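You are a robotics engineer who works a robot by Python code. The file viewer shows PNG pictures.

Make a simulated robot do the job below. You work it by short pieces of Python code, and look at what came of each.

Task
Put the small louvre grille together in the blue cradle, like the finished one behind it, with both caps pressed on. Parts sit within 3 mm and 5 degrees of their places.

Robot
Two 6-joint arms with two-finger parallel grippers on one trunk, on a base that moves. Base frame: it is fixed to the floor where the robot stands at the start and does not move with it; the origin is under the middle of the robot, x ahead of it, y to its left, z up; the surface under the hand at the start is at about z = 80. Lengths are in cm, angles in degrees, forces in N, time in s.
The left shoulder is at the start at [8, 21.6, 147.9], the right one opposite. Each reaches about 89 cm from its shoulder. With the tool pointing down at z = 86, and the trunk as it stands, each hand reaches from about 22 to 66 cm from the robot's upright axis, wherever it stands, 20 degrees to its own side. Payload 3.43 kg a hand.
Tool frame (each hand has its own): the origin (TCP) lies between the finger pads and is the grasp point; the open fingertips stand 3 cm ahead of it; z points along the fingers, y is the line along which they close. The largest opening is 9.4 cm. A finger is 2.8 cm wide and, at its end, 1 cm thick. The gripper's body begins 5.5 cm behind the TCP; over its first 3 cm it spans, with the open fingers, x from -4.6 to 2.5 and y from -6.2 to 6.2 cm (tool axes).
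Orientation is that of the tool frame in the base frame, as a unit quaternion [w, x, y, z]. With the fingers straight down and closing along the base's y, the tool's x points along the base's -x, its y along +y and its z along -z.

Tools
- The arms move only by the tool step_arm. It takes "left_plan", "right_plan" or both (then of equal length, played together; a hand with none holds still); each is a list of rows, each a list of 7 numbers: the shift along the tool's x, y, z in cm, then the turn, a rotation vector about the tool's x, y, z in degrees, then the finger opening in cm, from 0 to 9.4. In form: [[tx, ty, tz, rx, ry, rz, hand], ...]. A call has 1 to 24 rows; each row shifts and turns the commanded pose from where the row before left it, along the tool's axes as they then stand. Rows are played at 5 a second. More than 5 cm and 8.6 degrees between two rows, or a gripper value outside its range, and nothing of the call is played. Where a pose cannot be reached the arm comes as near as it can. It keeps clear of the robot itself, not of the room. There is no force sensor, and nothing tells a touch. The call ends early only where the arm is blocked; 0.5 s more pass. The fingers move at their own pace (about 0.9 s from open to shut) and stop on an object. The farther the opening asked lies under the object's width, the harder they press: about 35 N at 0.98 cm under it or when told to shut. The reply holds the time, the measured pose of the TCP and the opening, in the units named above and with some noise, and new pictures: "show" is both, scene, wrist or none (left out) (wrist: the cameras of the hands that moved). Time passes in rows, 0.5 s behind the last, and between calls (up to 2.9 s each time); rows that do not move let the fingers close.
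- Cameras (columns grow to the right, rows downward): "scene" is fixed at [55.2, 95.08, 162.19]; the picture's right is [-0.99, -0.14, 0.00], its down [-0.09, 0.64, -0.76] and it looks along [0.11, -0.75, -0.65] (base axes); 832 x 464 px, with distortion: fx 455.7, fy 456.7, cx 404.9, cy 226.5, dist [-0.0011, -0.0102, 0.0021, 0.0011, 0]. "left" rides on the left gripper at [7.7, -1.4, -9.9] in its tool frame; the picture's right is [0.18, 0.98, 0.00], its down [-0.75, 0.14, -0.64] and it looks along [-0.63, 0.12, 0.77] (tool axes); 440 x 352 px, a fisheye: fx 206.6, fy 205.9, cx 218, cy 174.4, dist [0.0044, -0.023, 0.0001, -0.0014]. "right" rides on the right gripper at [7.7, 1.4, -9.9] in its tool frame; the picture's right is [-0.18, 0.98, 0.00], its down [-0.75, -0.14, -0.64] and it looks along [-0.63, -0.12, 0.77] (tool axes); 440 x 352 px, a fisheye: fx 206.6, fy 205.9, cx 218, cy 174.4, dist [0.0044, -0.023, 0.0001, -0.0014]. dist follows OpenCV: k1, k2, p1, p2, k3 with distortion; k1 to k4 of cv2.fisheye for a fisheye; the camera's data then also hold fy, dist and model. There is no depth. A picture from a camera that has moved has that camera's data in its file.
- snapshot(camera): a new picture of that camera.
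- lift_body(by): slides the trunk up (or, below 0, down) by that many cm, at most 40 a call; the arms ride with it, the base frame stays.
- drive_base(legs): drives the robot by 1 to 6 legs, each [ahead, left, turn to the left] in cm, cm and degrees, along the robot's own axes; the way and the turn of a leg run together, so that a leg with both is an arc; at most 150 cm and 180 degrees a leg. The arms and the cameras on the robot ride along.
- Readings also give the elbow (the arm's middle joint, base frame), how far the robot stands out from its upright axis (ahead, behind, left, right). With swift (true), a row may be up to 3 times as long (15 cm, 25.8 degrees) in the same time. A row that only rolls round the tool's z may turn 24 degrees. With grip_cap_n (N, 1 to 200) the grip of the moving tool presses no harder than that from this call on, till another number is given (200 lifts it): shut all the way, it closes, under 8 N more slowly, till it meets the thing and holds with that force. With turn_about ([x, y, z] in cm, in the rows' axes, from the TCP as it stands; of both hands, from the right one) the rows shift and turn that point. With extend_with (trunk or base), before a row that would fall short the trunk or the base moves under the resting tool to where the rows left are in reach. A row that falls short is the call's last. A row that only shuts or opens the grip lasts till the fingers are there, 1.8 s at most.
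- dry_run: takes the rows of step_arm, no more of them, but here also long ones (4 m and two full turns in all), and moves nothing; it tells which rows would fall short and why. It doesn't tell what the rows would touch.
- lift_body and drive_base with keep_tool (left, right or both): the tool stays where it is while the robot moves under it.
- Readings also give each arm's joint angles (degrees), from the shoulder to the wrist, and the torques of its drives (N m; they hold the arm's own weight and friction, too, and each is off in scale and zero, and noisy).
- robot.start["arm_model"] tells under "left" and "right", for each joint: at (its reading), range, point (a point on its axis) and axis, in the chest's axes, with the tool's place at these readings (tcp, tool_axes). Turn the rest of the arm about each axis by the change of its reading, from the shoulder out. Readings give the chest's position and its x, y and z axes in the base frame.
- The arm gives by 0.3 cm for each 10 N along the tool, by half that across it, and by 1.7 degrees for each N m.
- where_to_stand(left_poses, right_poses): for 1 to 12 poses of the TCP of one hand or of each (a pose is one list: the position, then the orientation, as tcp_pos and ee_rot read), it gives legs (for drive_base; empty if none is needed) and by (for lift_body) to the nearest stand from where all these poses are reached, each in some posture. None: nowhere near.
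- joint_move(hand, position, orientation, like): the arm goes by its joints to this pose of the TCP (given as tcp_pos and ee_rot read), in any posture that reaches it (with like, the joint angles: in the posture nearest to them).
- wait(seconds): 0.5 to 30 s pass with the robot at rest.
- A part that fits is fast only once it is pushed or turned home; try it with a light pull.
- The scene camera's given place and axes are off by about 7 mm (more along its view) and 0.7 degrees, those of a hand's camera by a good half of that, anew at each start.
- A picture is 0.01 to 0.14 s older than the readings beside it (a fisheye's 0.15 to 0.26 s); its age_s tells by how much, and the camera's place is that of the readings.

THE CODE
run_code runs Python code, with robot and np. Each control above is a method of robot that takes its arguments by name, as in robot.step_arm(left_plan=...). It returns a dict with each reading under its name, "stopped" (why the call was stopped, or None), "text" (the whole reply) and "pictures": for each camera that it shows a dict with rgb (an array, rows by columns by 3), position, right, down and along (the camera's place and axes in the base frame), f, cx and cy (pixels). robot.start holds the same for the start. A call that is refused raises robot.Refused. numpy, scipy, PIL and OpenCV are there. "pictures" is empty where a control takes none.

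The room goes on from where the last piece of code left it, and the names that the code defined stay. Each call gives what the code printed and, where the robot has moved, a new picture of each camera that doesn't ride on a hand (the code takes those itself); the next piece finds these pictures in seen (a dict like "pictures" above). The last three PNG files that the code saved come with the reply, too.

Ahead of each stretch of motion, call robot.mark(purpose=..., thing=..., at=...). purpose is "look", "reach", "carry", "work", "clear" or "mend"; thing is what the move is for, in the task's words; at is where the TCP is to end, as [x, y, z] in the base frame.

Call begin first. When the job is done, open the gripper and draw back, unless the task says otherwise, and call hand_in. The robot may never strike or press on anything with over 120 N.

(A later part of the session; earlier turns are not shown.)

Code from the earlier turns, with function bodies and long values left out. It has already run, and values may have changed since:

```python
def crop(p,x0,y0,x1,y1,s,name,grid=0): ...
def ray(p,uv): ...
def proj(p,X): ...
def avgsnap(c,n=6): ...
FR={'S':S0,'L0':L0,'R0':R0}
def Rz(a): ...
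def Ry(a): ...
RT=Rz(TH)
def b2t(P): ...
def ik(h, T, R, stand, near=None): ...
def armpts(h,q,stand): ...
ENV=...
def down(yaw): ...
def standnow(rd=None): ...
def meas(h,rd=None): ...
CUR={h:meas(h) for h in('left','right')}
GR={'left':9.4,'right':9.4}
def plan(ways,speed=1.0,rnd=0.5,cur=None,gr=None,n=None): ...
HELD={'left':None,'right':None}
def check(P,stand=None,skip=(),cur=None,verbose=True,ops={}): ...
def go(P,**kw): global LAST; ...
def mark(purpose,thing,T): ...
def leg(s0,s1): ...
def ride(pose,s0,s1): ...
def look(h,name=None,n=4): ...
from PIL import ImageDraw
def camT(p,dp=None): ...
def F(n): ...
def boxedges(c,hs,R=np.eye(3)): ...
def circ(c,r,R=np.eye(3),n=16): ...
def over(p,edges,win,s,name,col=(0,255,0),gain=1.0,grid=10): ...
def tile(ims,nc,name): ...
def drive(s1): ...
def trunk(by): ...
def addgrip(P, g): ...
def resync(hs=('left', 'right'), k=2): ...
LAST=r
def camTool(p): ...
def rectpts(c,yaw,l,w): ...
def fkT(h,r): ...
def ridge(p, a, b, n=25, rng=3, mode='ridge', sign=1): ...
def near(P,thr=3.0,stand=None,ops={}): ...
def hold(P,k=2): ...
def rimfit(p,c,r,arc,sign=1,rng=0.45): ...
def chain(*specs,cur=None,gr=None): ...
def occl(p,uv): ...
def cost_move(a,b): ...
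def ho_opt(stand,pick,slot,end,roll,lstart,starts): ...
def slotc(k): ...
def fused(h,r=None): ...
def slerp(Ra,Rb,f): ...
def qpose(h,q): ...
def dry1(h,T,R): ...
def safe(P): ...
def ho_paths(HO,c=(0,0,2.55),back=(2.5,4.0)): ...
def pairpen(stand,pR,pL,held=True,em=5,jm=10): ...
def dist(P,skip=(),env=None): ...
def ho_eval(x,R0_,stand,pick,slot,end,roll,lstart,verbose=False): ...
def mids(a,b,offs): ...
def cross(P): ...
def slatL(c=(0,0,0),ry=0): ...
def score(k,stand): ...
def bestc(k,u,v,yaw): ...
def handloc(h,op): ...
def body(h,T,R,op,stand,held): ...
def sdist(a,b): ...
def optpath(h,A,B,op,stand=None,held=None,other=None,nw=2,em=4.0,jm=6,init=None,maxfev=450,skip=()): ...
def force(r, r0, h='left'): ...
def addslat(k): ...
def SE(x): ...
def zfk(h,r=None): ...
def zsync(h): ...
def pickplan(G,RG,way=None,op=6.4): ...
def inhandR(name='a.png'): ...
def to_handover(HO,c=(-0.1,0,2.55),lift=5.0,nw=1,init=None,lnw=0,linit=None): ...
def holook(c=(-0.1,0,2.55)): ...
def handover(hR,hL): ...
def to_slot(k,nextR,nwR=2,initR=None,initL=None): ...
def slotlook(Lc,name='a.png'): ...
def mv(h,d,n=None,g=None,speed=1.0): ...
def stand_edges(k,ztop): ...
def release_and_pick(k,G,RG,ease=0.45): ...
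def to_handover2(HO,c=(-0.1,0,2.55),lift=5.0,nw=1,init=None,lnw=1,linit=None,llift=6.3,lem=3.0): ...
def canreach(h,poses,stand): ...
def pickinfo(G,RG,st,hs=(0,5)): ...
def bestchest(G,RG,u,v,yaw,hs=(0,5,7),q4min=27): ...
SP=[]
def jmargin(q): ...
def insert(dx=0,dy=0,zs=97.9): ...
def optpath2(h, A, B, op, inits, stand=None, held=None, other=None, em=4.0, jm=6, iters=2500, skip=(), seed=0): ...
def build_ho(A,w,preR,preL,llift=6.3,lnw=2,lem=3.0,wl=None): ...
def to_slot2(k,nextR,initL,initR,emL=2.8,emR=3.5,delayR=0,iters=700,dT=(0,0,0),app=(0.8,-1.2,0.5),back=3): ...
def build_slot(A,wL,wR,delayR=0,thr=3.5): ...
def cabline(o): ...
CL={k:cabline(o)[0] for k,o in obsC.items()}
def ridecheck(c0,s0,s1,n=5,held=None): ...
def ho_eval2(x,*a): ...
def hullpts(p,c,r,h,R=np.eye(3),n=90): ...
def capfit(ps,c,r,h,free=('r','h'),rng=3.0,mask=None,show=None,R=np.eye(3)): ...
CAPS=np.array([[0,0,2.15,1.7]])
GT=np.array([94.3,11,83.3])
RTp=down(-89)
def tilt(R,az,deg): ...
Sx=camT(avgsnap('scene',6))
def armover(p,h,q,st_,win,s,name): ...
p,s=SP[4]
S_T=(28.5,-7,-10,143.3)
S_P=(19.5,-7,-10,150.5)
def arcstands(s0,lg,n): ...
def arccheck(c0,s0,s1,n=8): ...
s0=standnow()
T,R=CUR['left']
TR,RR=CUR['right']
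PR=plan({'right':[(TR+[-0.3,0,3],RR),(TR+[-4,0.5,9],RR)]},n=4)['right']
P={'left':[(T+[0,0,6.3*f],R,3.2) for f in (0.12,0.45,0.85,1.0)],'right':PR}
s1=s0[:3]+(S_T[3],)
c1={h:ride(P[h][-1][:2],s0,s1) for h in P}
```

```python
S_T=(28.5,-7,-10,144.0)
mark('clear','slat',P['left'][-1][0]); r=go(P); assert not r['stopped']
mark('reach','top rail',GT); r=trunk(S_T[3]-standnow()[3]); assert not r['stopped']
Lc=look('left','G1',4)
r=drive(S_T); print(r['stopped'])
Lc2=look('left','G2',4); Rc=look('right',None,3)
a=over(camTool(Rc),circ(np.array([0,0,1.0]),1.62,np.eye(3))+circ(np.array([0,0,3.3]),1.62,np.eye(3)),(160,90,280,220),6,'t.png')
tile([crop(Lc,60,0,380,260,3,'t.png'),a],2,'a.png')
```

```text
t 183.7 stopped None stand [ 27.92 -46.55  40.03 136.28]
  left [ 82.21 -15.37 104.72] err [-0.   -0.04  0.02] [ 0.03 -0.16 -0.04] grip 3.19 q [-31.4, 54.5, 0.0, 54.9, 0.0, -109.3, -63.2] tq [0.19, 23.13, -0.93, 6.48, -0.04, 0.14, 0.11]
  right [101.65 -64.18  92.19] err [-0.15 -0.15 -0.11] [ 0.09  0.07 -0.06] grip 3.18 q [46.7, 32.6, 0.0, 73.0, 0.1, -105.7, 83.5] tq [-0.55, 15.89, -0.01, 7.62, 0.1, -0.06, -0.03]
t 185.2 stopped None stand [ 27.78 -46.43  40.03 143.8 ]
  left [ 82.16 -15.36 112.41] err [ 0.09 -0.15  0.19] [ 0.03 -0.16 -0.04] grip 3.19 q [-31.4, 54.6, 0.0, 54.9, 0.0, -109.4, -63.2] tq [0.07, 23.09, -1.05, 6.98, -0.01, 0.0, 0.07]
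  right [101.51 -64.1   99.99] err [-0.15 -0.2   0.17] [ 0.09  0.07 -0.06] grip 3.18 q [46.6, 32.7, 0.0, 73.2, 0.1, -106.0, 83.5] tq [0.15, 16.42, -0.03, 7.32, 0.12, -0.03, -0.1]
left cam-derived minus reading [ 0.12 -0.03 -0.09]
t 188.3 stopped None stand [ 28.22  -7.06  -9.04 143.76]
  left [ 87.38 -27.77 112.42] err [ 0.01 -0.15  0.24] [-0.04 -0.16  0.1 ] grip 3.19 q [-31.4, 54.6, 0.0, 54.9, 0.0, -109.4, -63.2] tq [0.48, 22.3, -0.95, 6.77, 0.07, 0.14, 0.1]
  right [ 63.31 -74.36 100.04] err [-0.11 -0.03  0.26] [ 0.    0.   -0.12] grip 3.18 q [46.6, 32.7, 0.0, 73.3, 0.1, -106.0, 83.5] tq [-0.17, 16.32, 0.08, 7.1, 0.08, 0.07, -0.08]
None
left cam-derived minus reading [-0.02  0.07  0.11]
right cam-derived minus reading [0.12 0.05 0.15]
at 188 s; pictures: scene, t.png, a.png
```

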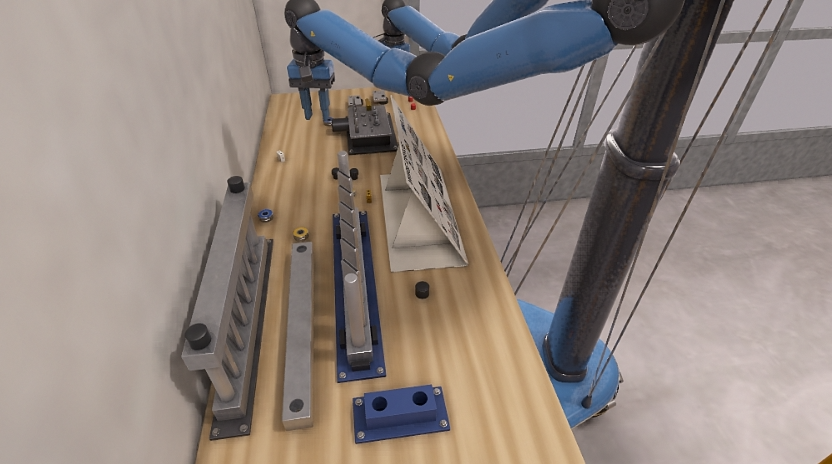

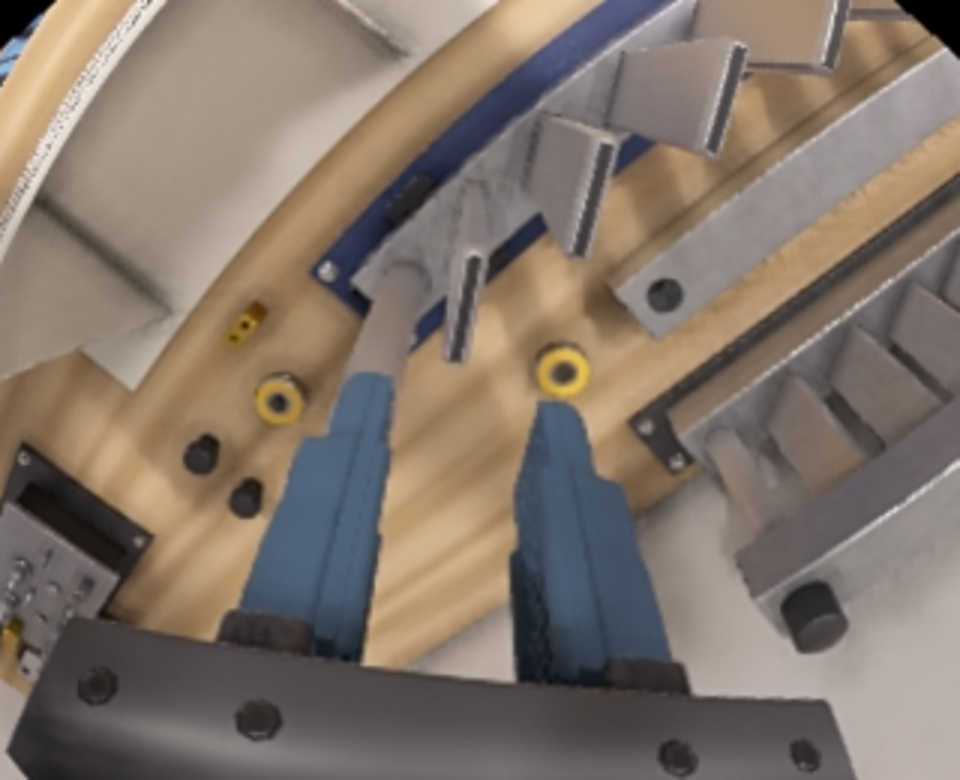

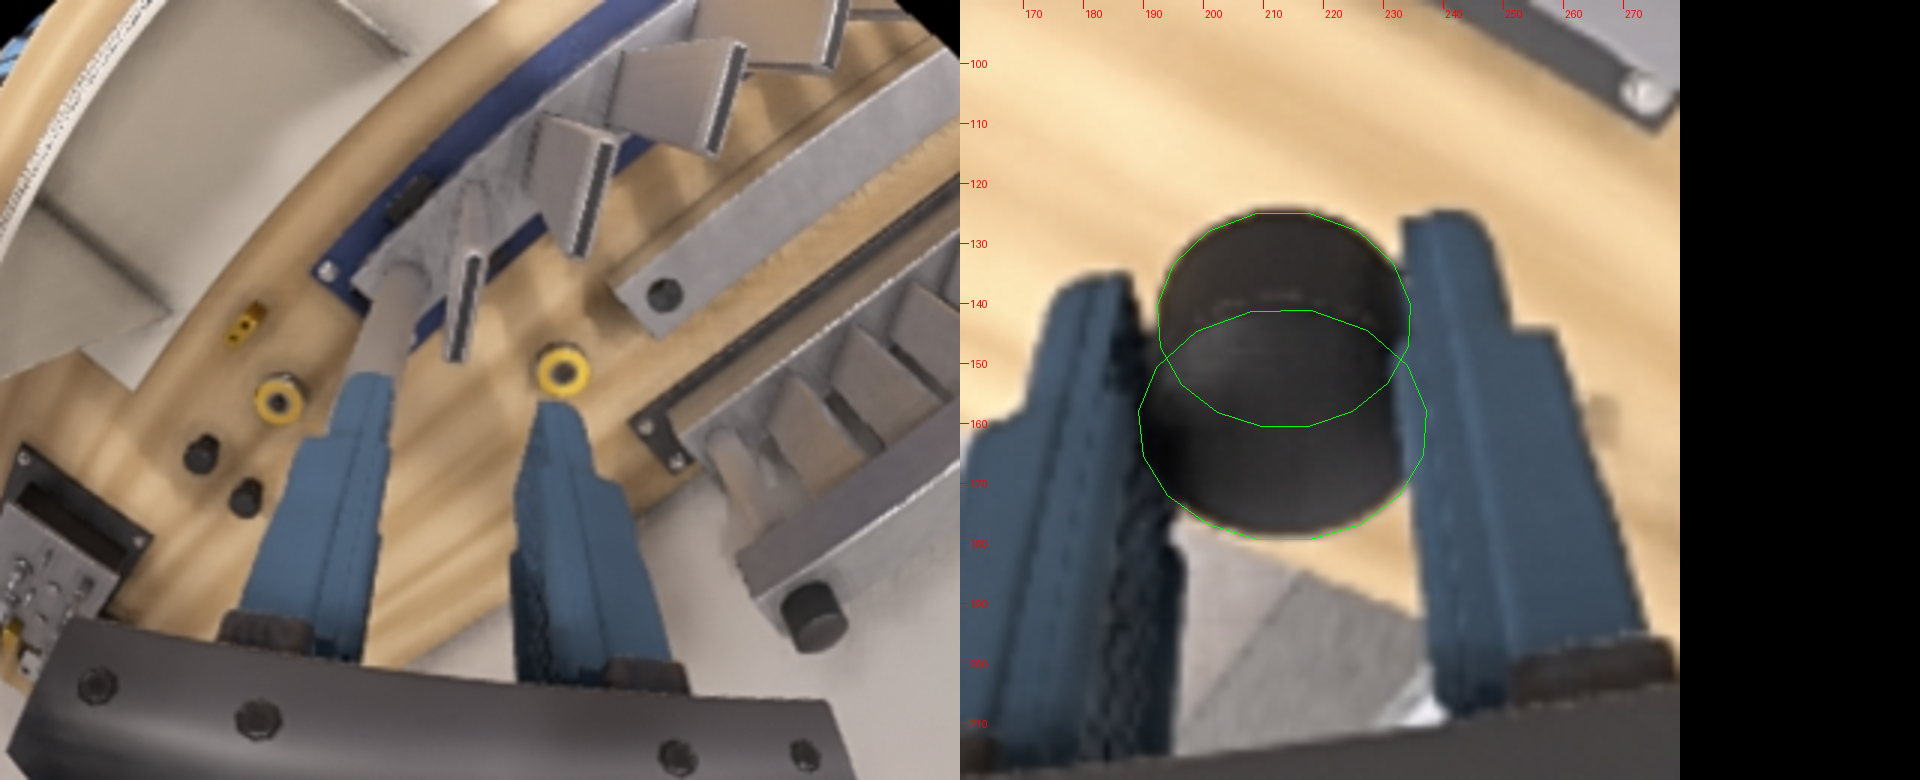

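```python
resync(k=1); s0=standnow(); S_P=(19.3,s0[1],s0[2],150.5)
VR=(np.array([82.25,-28.8,109.0]),down(-89.6)); VRd=ride(VR,S_P,s0); print(VRd[0])
ML=(np.array([94.0,7.0,102.5]),RTp)
wL=optpath2('left',CUR['left'],ML,7.2,[[[2,0,1]],[[3,0,2]]],em=4.0,iters=300)
wR=optpath2('right',CUR['right'],VRd,3.2,[[[4,-3,1]],[[6,-5,1]]],held=CAPS,em=4.5,iters=300)
P=plan({'left':wL,'right':wR},rnd=0.6)
P['left']=[(T,R,7.2) for T,R,g_ in P['left']]
c_=check(P); near(P,4); cross(P); safe(P)
for h in P: print([p[0].round(0).tolist() for p in P[h]])
```

```text
[ 91.17 -28.8  102.26]
left path cost 9.3 (straight 7.8) it 299 [[95.0, -12.0, 105.0]]
right path cost 13.2 (straight 11.4) it 203 [[79.0, -52.0, 100.0]]
left joint (5.6, 'j6', 0) arm (7.7, 'sheet', 7) hand (4.29, 'model', 13) held (99,) dq 5 q [   3.   35.    0.   75.   -0. -109.  -83.]
right joint (6.0, 'j6', 3) arm (4.54, 'sheet', 8) hand (6.63, 'wpins', 2) held (5.79, 'wpins', 2) dq 6 q [ -10.   41.    0.   62.    0. -103.   90.]
rows 14 between arms 20.2
left near {}
right near {}
held part to other hand [49.4, 47.9, 45.6, 43.7, 42.5, 41.6, 40.7, 39.5, 38.2, 36.9, 35.0, 32.8, 31.5, 31.0]
[[88.0, -27.0, 112.0], [88.0, -26.0, 112.0], [89.0, -24.0, 111.0], [90.0, -22.0, 110.0], [92.0, -19.0, 108.0], [93.0, -15.0, 107.0], [94.0, -12.0, 106.0], [94.0, -8.0, 105.0], [94.0, -4.0, 104.0], [94.0, 0.0, 104.0], [94.0, 3.0, 103.0], [94.0, 5.0, 103.0], [94.0, 7.0, 103.0], [94.0, 7.0, 102.0]]
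[[64.0, -74.0, 100.0], [65.0, -71.0, 100.0], [68.0, -68.0, 100.0], [71.0, -64.0, 100.0], [73.0, -60.0, 100.0], [76.0, -56.0, 100.0], [79.0, -52.0, 100.0], [81.0, -48.0, 101.0], [83.0, -44.0, 101.0], [85.0, -40.0, 101.0], [87.0, -36.0, 102.0], [89.0, -32.0, 102.0], [91.0, -30.0, 102.0], [91.0, -29.0, 102.0]]
at 188 s; pictures: scene
```

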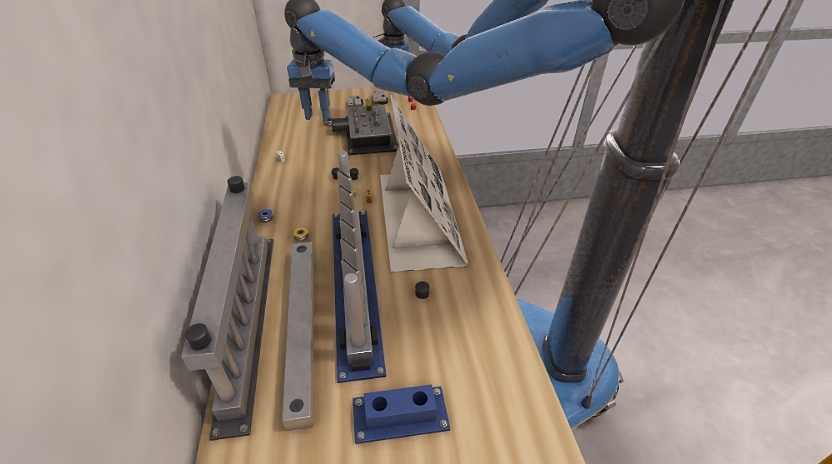

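```python
FR['S7']=avgsnap('scene',8)
mark('reach','top rail',GT); r=go(hold(P,2))
Lc=look('left','G3',6); Rc=look('right','G3R',4)
def toprail_edges(c,R):  # c: middle of the top face; x across, y along
    E=boxedges(c-R[:,2]*1.775,[2.42,23,1.775],R)
    for s_ in(-1,1): E+=circ(c+R@[0,20.55*s_,0],1.25,R)
    return E
def slat_top(k,z=100.6,d=(0,0)):
    q=rectpts(slotc(k)+[d[0],d[1],z],-54.6,4.22,0.45); return list(zip(q,q[1:]+q[:1]))
POSTS=[np.array([82.25,-20.7,102.95]),np.array([81.95,20.35,102.95])]
GEd=sum([slat_top(k) for k in range(6)],[])+sum([circ(c,1.0,np.eye(3)) for c in POSTS],[])
over(camT(Lc),toprail_edges(np.array([94.2,11.1,83.55]),Rz(1.0))+GEd,(20,0,400,260),4,'a.png')
over(camT(Rc),toprail_edges(np.array([94.2,11.1,83.55]),Rz(1.0))+GEd,(20,0,400,260),4,'b.png')
```

```text
t 191.5 stopped None stand [ 28.19  -7.24  -9.05 143.85]
  left [ 93.92   6.89 102.62] err [-0.08 -0.11  0.12] [ 0.07 -0.09 -0.17] grip 7.15 q [2.8, 34.5, 0.0, 74.7, -0.1, -109.2, -82.9] tq [0.04, 18.98, -1.28, 6.26, -0.08, 0.15, 0.12]
  right [ 91.09 -28.8  102.32] err [-0.08 -0.    0.06] [-0.09 -0.07  0.11] grip 3.18 q [-9.8, 41.4, 0.0, 61.9, 0.0, -103.3, 90.2] tq [0.23, 18.32, 0.34, 7.24, 0.21, 0.08, -0.1]
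left cam-derived minus reading [ 0.11  0.08 -0.16]
right cam-derived minus reading [ 0.05 -0.07  0.07]
at 192 s; pictures: scene, a.png, b.png
```

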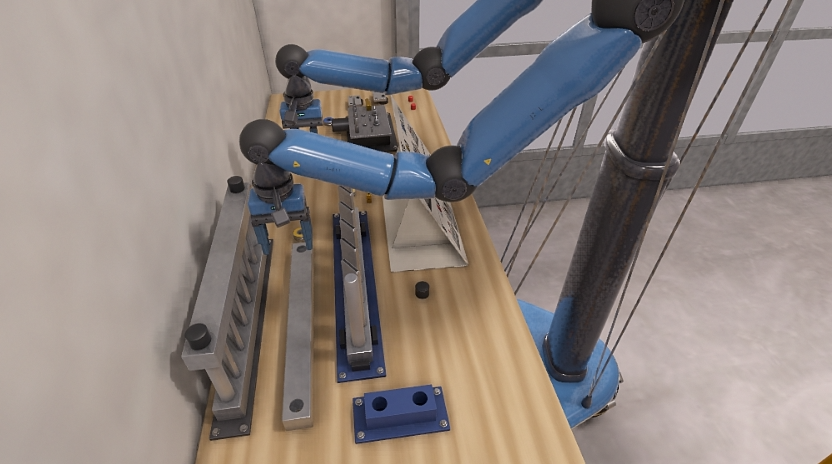

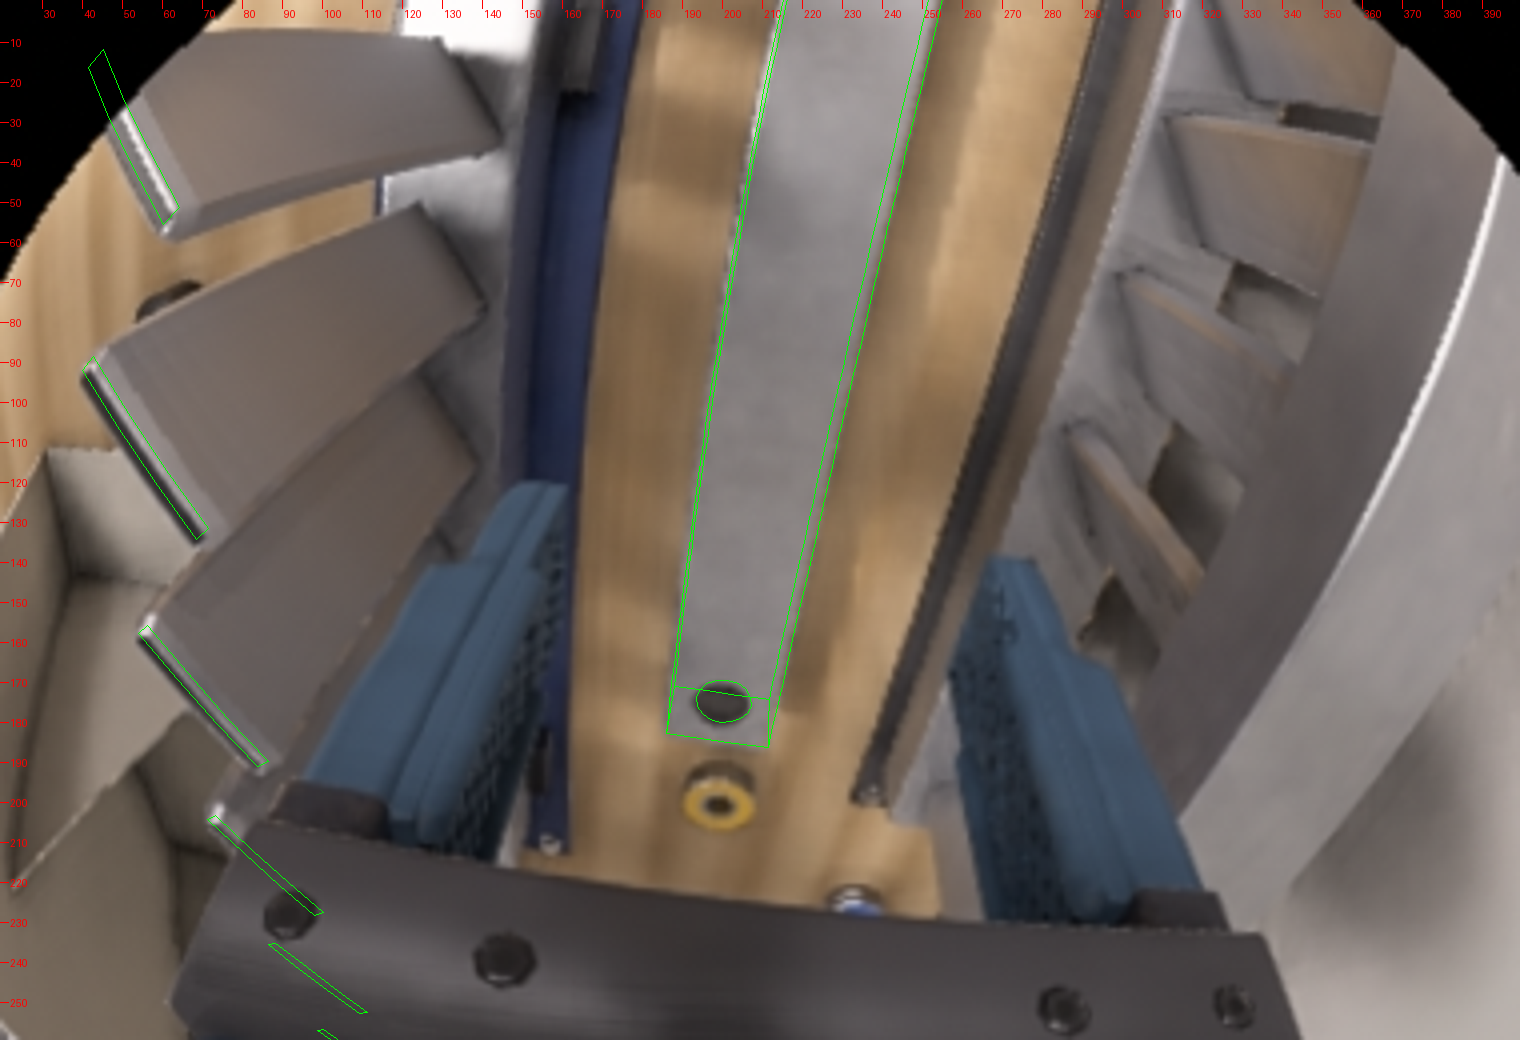

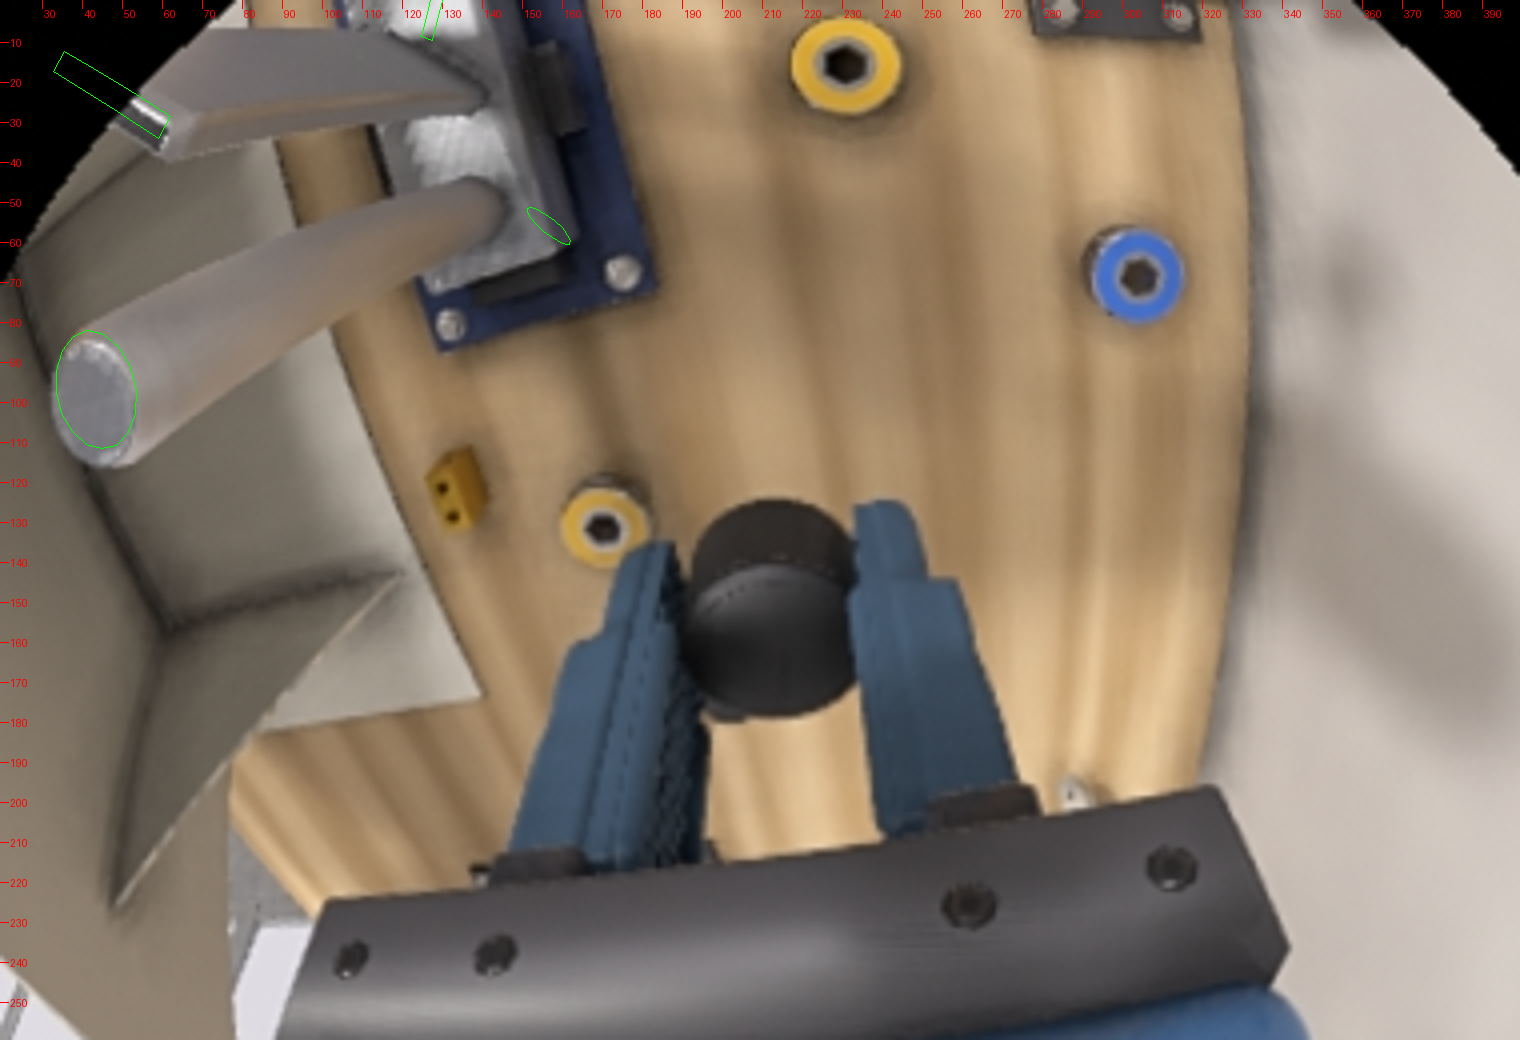

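```python
c0=np.array([94.2,11.1,83.55]); Rr0=Rz(1.0)
for nm in ('G3','G1','S7'):
    p=F(nm)
    for sg in(-1,1):
        c=c0+Rr0@[0,20.55*sg,0]; uv=proj(p,c)
        if nm!='S7' and sg==1: continue
        print(nm,sg,rimfit(p,c,1.26,(0,354),1))
p=F('G3')
for sg in(-1,1):
    a,b=c0+Rr0@[2.42*sg,-22,0],c0+Rr0@[2.42*sg,6,0]
    uv=ridge(p,a,b,30,2.5,'edge',0); d=ray(p,uv); X=p['position']+d*((83.55-p['position'][2])/d[:,2])[:,None]
    k=np.polyfit(X[:,1]-11.1,X[:,0],1); print(sg,'u at v=11.1: %.2f yaw %.2f sd %.3f'%(k[1],-np.degrees(k[0]),np.std(X[:,0]-np.polyval(k,X[:,1]-11.1))))
a=over(F('S7'),toprail_edges(c0,Rr0),(270,380,330,440),10,'t.png'); b=over(F('S7'),toprail_edges(c0,Rr0),(275,225,335,285),10,'t.png'); c=over(p,toprail_edges(c0,Rr0),(170,140,230,200),10,'t.png'); tile([a,b,c],3,'a.png')
```

```text
G3 -1 (array([94.46, -9.69, 83.55]), 0.034)
G1 -1 (array([94.68, -9.41, 83.55]), 0.026)
S7 -1 (array([94.48, -9.54, 83.55]), 0.025)
S7 1 (array([93.78, 31.59, 83.55]), 0.026)
-1 u at v=11.1: 91.69 yaw 0.92 sd 0.077
1 u at v=11.1: 96.55 yaw 1.12 sd 0.034
at 192 s; pictures: t.png, a.png
```

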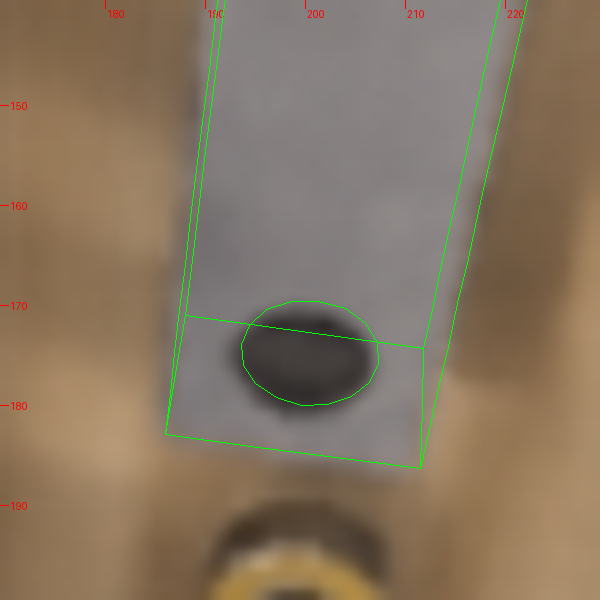

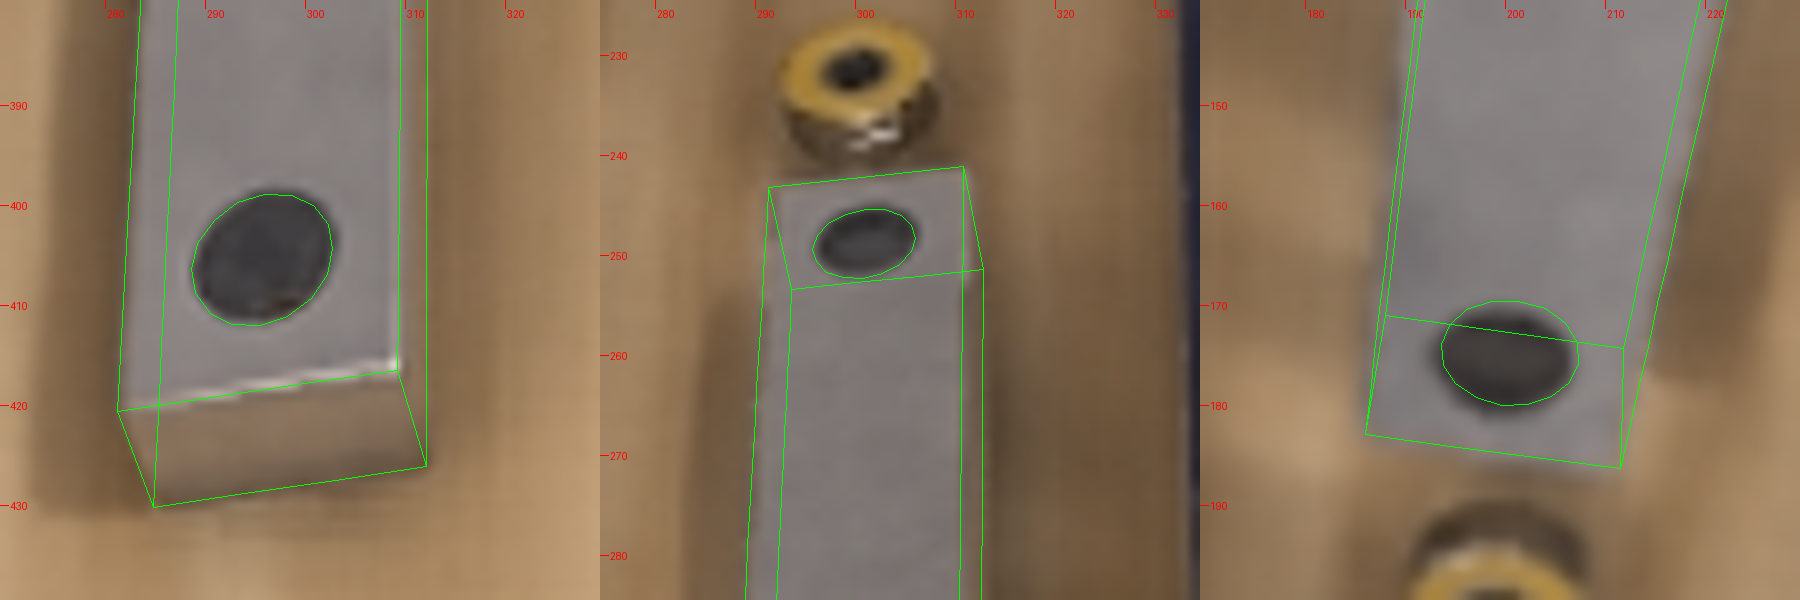

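```python
zsync('left'); GT=np.array([94.15,11.08,83.22])
P=chain(({'left':[(GT+[0,-0.3,7],RTp),(GT+[0,0,1.2],RTp)]},dict(rnd=0.5,n=7)),({'left':[(GT,RTp)]},dict(n=2)))
c_=check(P); near(P,3.5); print([p[0].round(1).tolist() for p in P['left']]); safe(P)
assert c_['left'][1][0]>1.9 and c_['left'][0][0]>2
mark('reach','top rail',GT); r=go(addgrip(P,{'left':0}))
Lc=look('left','T1',4); print(b2t(Lc['T']),zfk('left'))
over(camTool(Lc),toprail_edges(np.array([0,0,-0.33]),np.array([[0,1,0],[1,0,0],[0,0,-1.]])),(110,0,330,250),4,'a.png')
```

```text
left z: read 102.62 fk 102.45 tracked 102.50
left joint (4.7, 'j4', 8) arm (2.8, 'slat0', 8) hand (0.32, 'table', 8) held (99,) dq 10 q [  7.  41.   0.  27.  -0. -68. -87.]
right joint (11.9, 'j6', 0) arm (6.88, 'sheet', 0) hand (7.74, 'postR', 0) held (8.65, 'postR', 0) dq 0 q [ -10.   41.    0.   62.    0. -103.   91.]
rows 9 between arms 20.4
left near {('hand', 'toprail'): (0.53, 5), ('hand', 'table'): (0.32, 8), ('arm', 'slat0'): (2.8, 8), ('arm', 'slat1'): (3.34, 8)}
[[94.0, 7.3, 101.7], [94.0, 8.0, 99.3], [94.1, 9.1, 95.5], [94.1, 10.2, 91.7], [94.1, 10.9, 87.9], [94.1, 11.0, 85.3], [94.2, 11.1, 84.4], [94.2, 11.1, 83.8], [94.2, 11.1, 83.2]]
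t 194.9 stopped None stand [ 28.18  -7.21  -9.04 143.84]
  left [94.09 10.99 83.2 ] err [-0.06 -0.09 -0.02] [ 0.02  0.16 -0.26] grip 5.41 q [7.0, 41.0, 0.0, 27.4, -0.1, -68.4, -87.1] tq [-0.2, 18.63, -1.2, 6.18, 0.08, 0.44, 0.08]
left cam-derived minus reading [0.11 0.04 0.03]
[94.15 11.01 83.22] 83.21162370887328
at 195 s; pictures: scene, a.png
```

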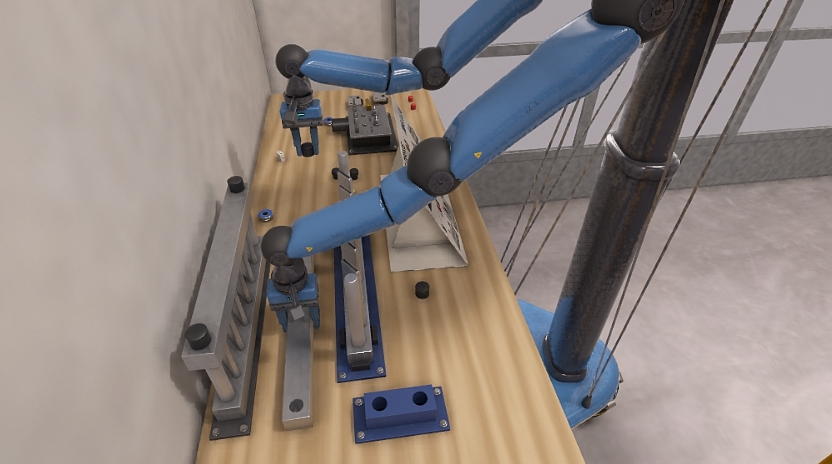

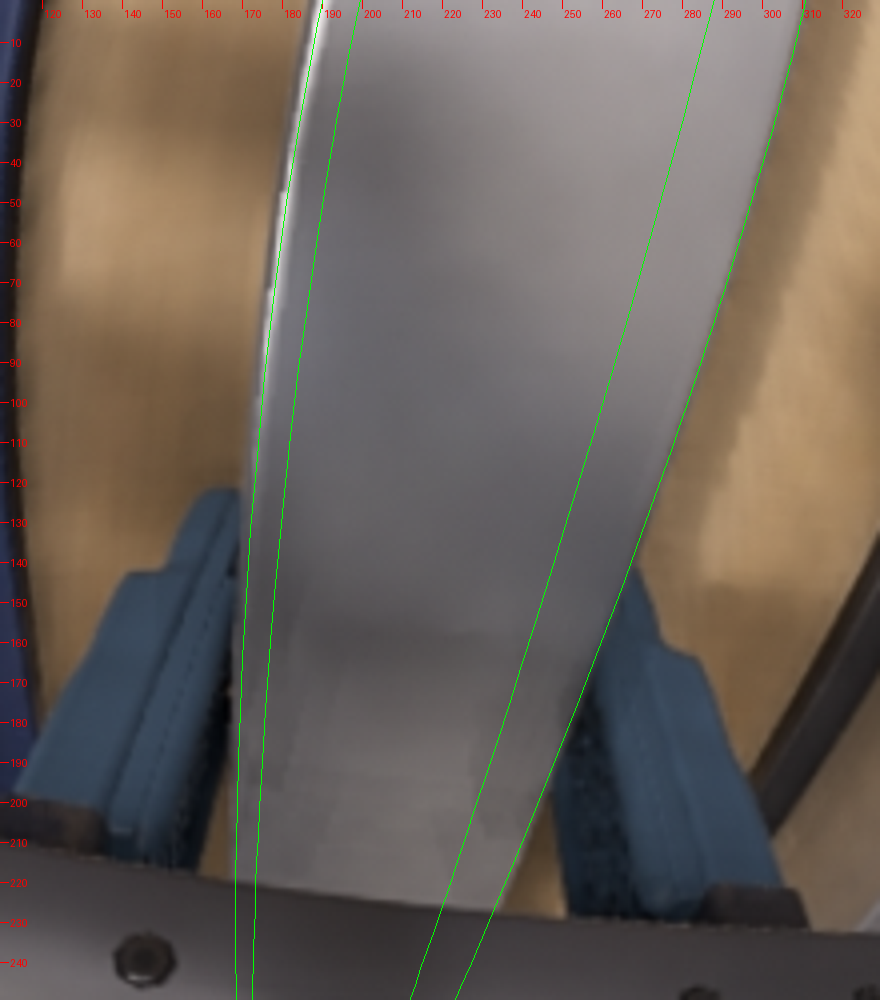

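```python
ENV.pop('toprail',None)
RAILS=np.array([[x,y,z,0.9] for x in np.linspace(-22.1,22.1,20) for y in(-1.5,1.5) for z in(0.55,2.35)]); HELD['left']=RAILS
RPl=down(-89.58); s0=standnow(); S_P=(19.3,s0[1],s0[2],150.5)
U=ride((np.array([83.0,-0.2,108.2]),RPl),S_P,s0); print(U[0])
P=plan({'left':[(CUR['left'][0]+[0,0,4],RTp),(np.array([93.4,5,94.]),RTp),U]},rnd=0.6,speed=0.75)
c_=check(P); near(P,3.5); cr=cross(P); safe(P); print([p[0].round(1).tolist() for p in P['left']]); assert cr>2.5
mark('carry','top rail',[82.1,-0.2,101]); r=go(hold(P,2))
Lc=look('left','T2',4); Rc=look('right','T2R',4)
Rin=np.array([[0,1,0],[1,0,0],[0,0,-1.]])
def railpose(Lc,c=(0,0,-0.33)):
    T,R=b2t(Lc['T']),RT.T@Lc['R']; return T+R@np.array(c),R@Rin
over(camTool(Lc),toprail_edges(np.array([0,0,-0.33]),Rin),(110,0,330,250),4,'a.png')
over(camT(Rc),toprail_edges(*railpose(Lc)),(130,0,330,200),5,'b.png')
```

```text
[ 91.88  -0.2  101.54]
left joint (6.4, 'j6', 8) arm (3.0, 'slat0', 0) hand (0.96, 'table', 0) held (0.71, 'table', 0) dq 10 q [  -5.   33.    0.   76.   -0. -109.  -76.]
right joint (11.9, 'j6', 0) arm (6.87, 'sheet', 0) hand (7.74, 'postR', 0) held (8.65, 'postR', 0) dq 0 q [ -10.   41.    0.   62.    0. -103.   91.]
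rows 9 between arms 13.0
left near {('hand', 'table'): (0.96, 0), ('arm', 'slat0'): (3.0, 0), ('arm', 'slat1'): (3.43, 0), ('held', 'table'): (0.71, 0)}
held part to other hand [22.1, 20.6, 17.9, 14.6, 11.3, 8.2, 5.8, 4.6, 4.2]
[[94.1, 11.0, 83.9], [94.1, 10.7, 85.8], [94.0, 9.5, 88.5], [93.7, 7.5, 91.3], [93.3, 5.2, 93.9], [92.8, 3.1, 96.7], [92.3, 1.3, 99.4], [92.0, 0.2, 101.0], [91.9, -0.2, 101.5]]
t 197.4 stopped None stand [ 28.19  -7.12  -9.04 143.87]
  left [ 91.8   -0.29 101.63] err [-0.08 -0.09  0.09] [0.25 0.05 0.  ] grip 5.41 q [-5.2, 32.8, 0.0, 76.0, -0.2, -108.8, -75.4] tq [0.26, 20.25, -1.29, 7.85, -0.04, 0.07, 0.13]
left cam-derived minus reading [ 0.17  0.05 -0.02]
right cam-derived minus reading [0.26 0.04 0.18]
at 197 s; pictures: scene, a.png, b.png
```

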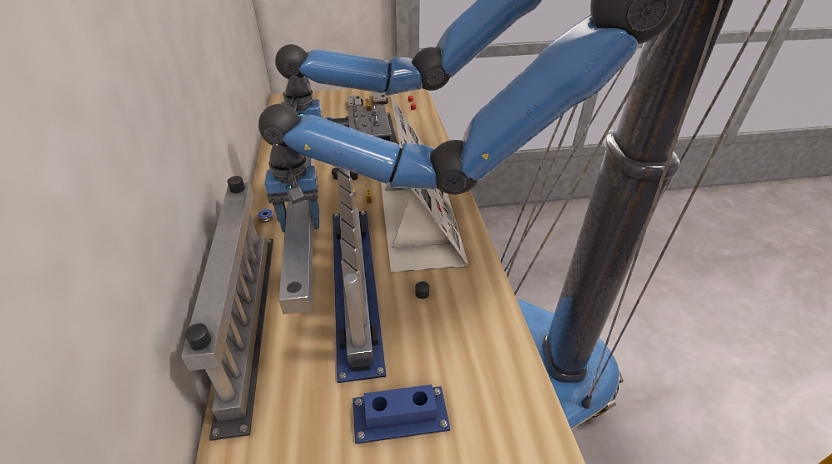

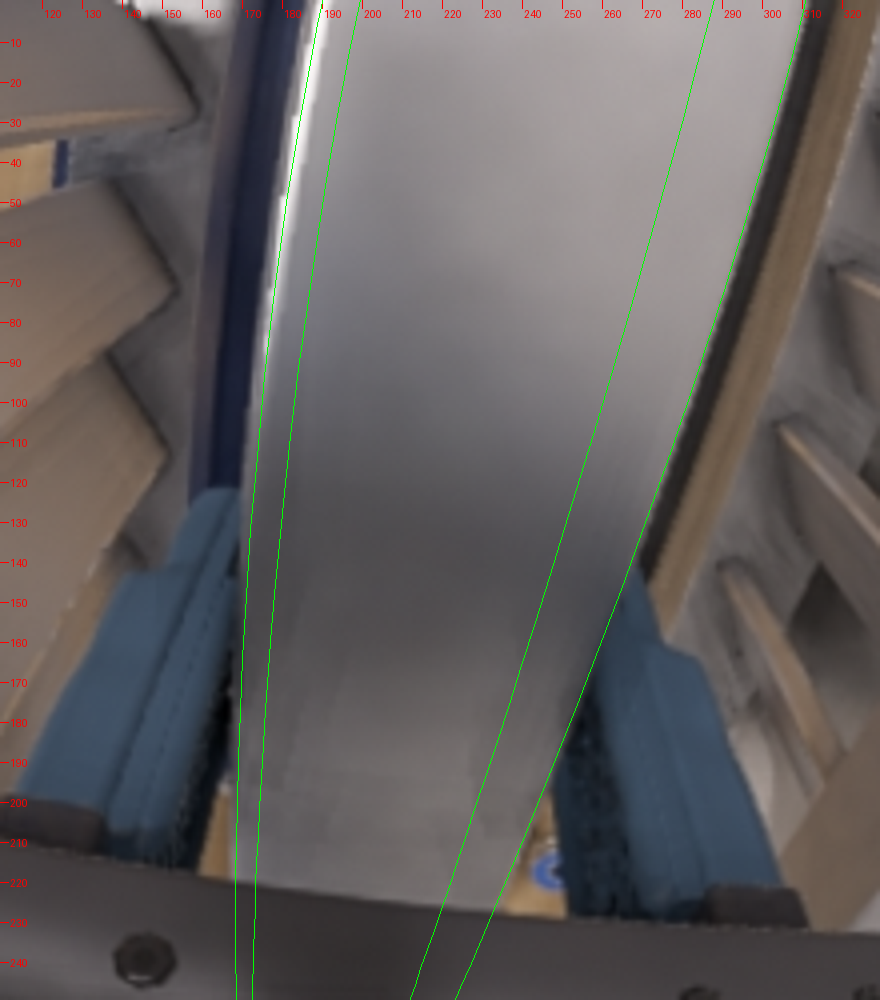

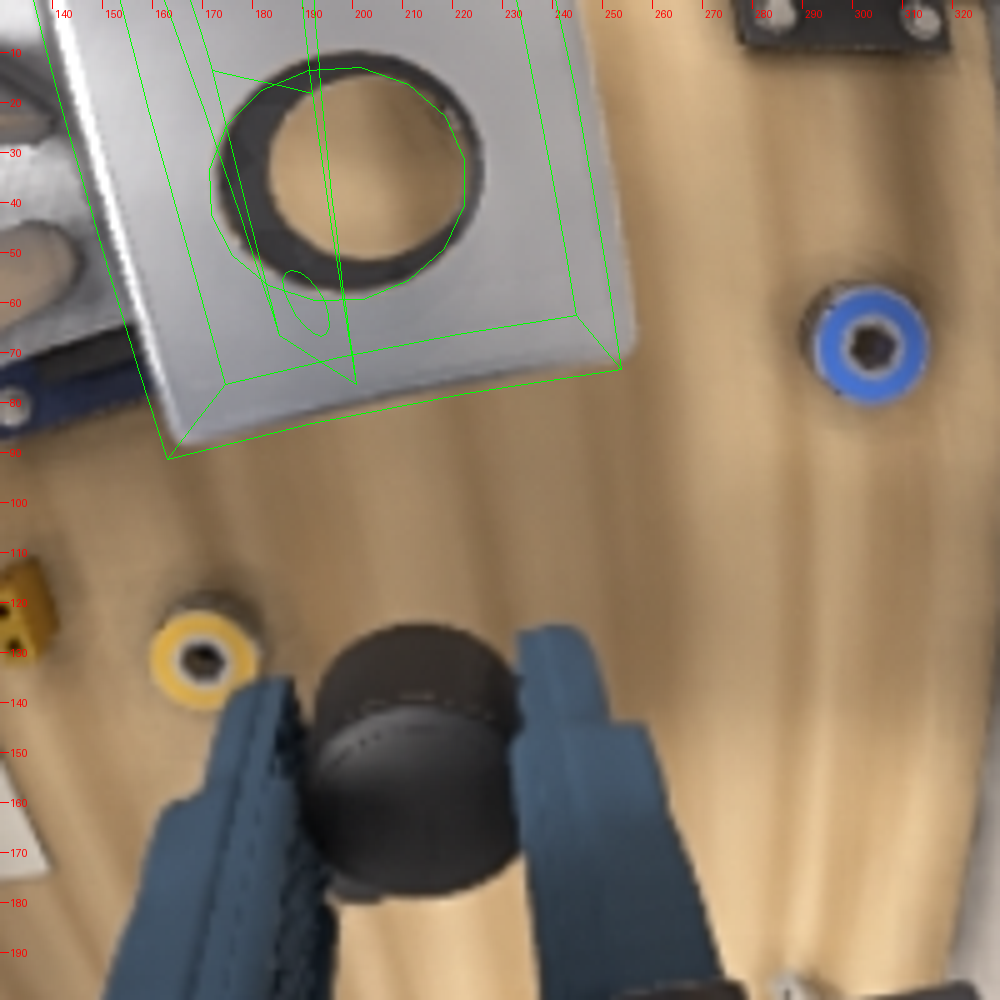

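```python
Sx=camT(avgsnap('scene',6)); c,R=railpose(Lc)
print('left hole pred',c+R@[0,20.55,0],'seen',rimfit(Sx,c+R@[0,20.55,0],1.26,(0,354),1))
print('right hole pred',c+R@[0,-20.55,0],'seen',rimfit(camT(Rc),c+R@[0,-20.55,0],1.28,(0,354),1))
over(Sx,toprail_edges(c,R)+GEd,(265,215,385,335),8,'a.png')
s0=standnow(); s1=s0[:3]+(150.5,); S_P=(19.3,s0[1],s0[2],150.5)
ridecheck(dict(CUR),s0,s1,2); arccheck({h:ride(CUR[h],s0,s1) for h in CUR},s1,S_P,4)
```

```text
left hole pred [ 91.72  20.28 102.03] seen (array([ 91.77,  20.24, 102.03]), 0.026)
right hole pred [ 92.03 -20.82 101.87] seen (array([ 92.18, -20.71, 101.87]), 0.009)
0.5 [('left', [92.0, -0.0, 105.0], (9.44, 'sheet'), (5.73, 'slat2')), ('right', [91.0, -29.0, 106.0], (10.19, 'sheet'), (7.79, 'postR'))]
1.0 [('left', [92.0, -0.0, 108.0], (12.35, 'sheet'), (6.66, 'postL')), ('right', [91.0, -29.0, 109.0], (13.5, 'sheet'), (8.46, 'postR'))]
[26.  -7.1 -9. ] cable 5.7 [('l', [90.0, -0.0, 108.0], (12.22, 'sheet'), (4.67, 'postL')), ('r', [89.0, -29.0, 109.0], (13.54, 'sheet'), (7.23, 'postR'))]
[23.7 -7.1 -9. ] cable 7.9 [('l', [87.0, -0.0, 108.0], (12.39, 'sheet'), (2.93, 'postL')), ('r', [87.0, -29.0, 109.0], (13.85, 'sheet'), (6.52, 'postR'))]
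[21.5 -7.1 -9. ] cable 10.2 [('l', [85.0, -0.0, 108.0], (12.85, 'sheet'), (1.94, 'postL')), ('r', [84.0, -29.0, 109.0], (14.37, 'sheet'), (6.22, 'postR'))]
[19.3 -7.1 -9. ] cable 12.4 [('l', [83.0, -0.0, 108.0], (13.32, 'sheet'), (1.92, 'postR')), ('r', [82.0, -29.0, 109.0], (14.89, 'sheet'), (6.15, 'postR'))]
at 197 s; pictures: a.png
```

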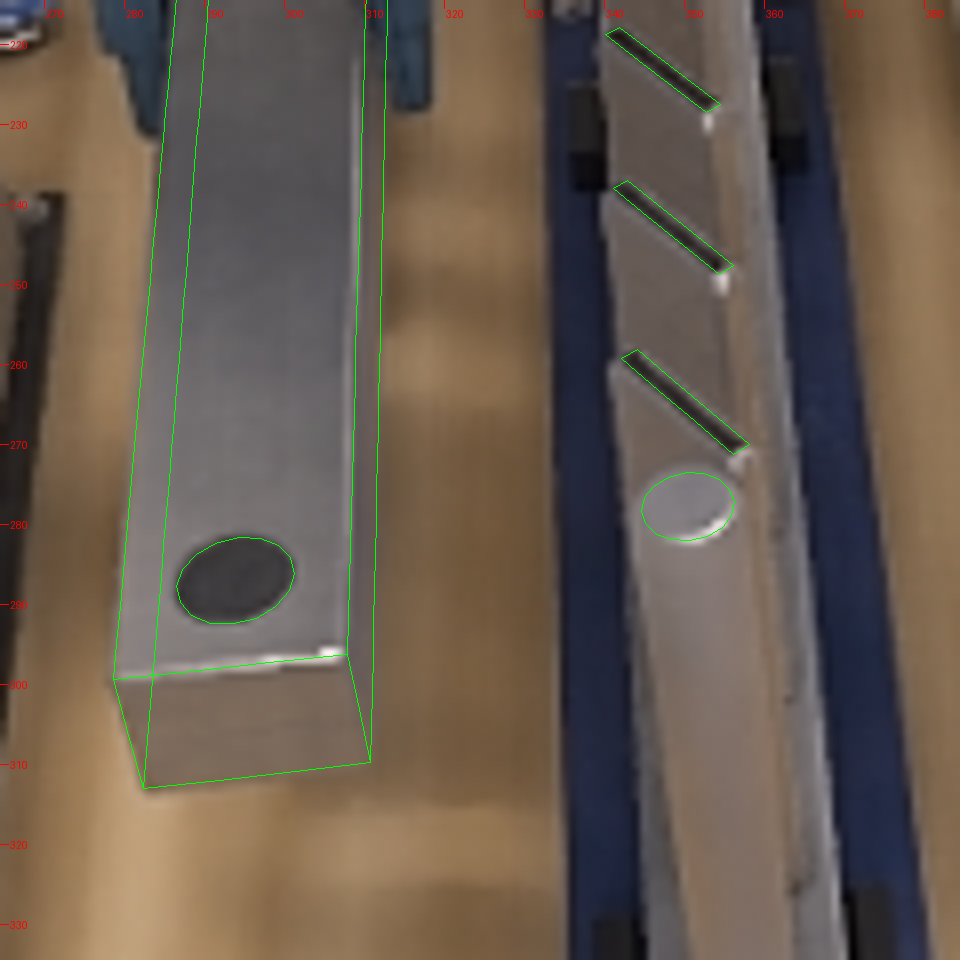

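```python
r=trunk(150.6-standnow()[3]); assert not r['stopped']
z=(meas('left')[0][2]+zfk('left'))/2; print('left z',z); assert z>107.8
s1=standnow(); r=drive((19.3,s1[1],s1[2],s1[3])); print(r['stopped'])
Rc=look('right','T3R',4); Lc=look('left','T3',4)
over(camT(Rc),toprail_edges(*railpose(Lc))[:12]+GEd,(130,0,330,200),5,'b.png')
```

```text
t 198.8 stopped None stand [ 28.18  -7.03  -9.04 150.63]
  left [ 91.94  -0.23 108.24] err [ 0.07 -0.12 -0.06] [0.25 0.05 0.  ] grip 5.41 q [-5.1, 32.9, 0.0, 75.8, -0.2, -108.6, -75.4] tq [0.18, 21.53, -1.03, 8.36, 0.0, 0.05, 0.1]
  right [ 91.2  -28.76 109.02] err [ 0.04 -0.05 -0.  ] [-0.07  0.09  0.11] grip 3.18 q [-9.8, 41.3, 0.0, 62.0, 0.0, -103.3, 90.3] tq [-0.33, 18.7, 0.22, 7.2, 0.12, -0.04, -0.06]
left z 108.23258513708019
t 200.5 stopped None stand [ 18.48  -7.04  -8.94 150.5 ]
  left [ 82.31  -0.02 108.62] err [ 0.16 -0.02  0.45] [ 0.28 -0.36 -0.1 ] grip 5.41 q [-5.2, 32.8, 0.0, 75.9, -0.2, -108.7, -75.4] tq [0.18, 21.13, -1.39, 8.19, -0.11, 0.36, 0.15]
  right [ 81.62 -28.63 109.43] err [ 0.13 -0.02  0.54] [ 0.03 -0.41  0.17] grip 3.18 q [-9.8, 41.3, 0.0, 62.1, 0.0, -103.3, 90.3] tq [-0.32, 18.61, 0.0, 7.11, 0.13, 0.19, -0.04]
None
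right cam-derived minus reading [0.22 0.05 0.05]
left cam-derived minus reading [ 0.03  0.06 -0.08]
at 200 s; pictures: scene, b.png
```

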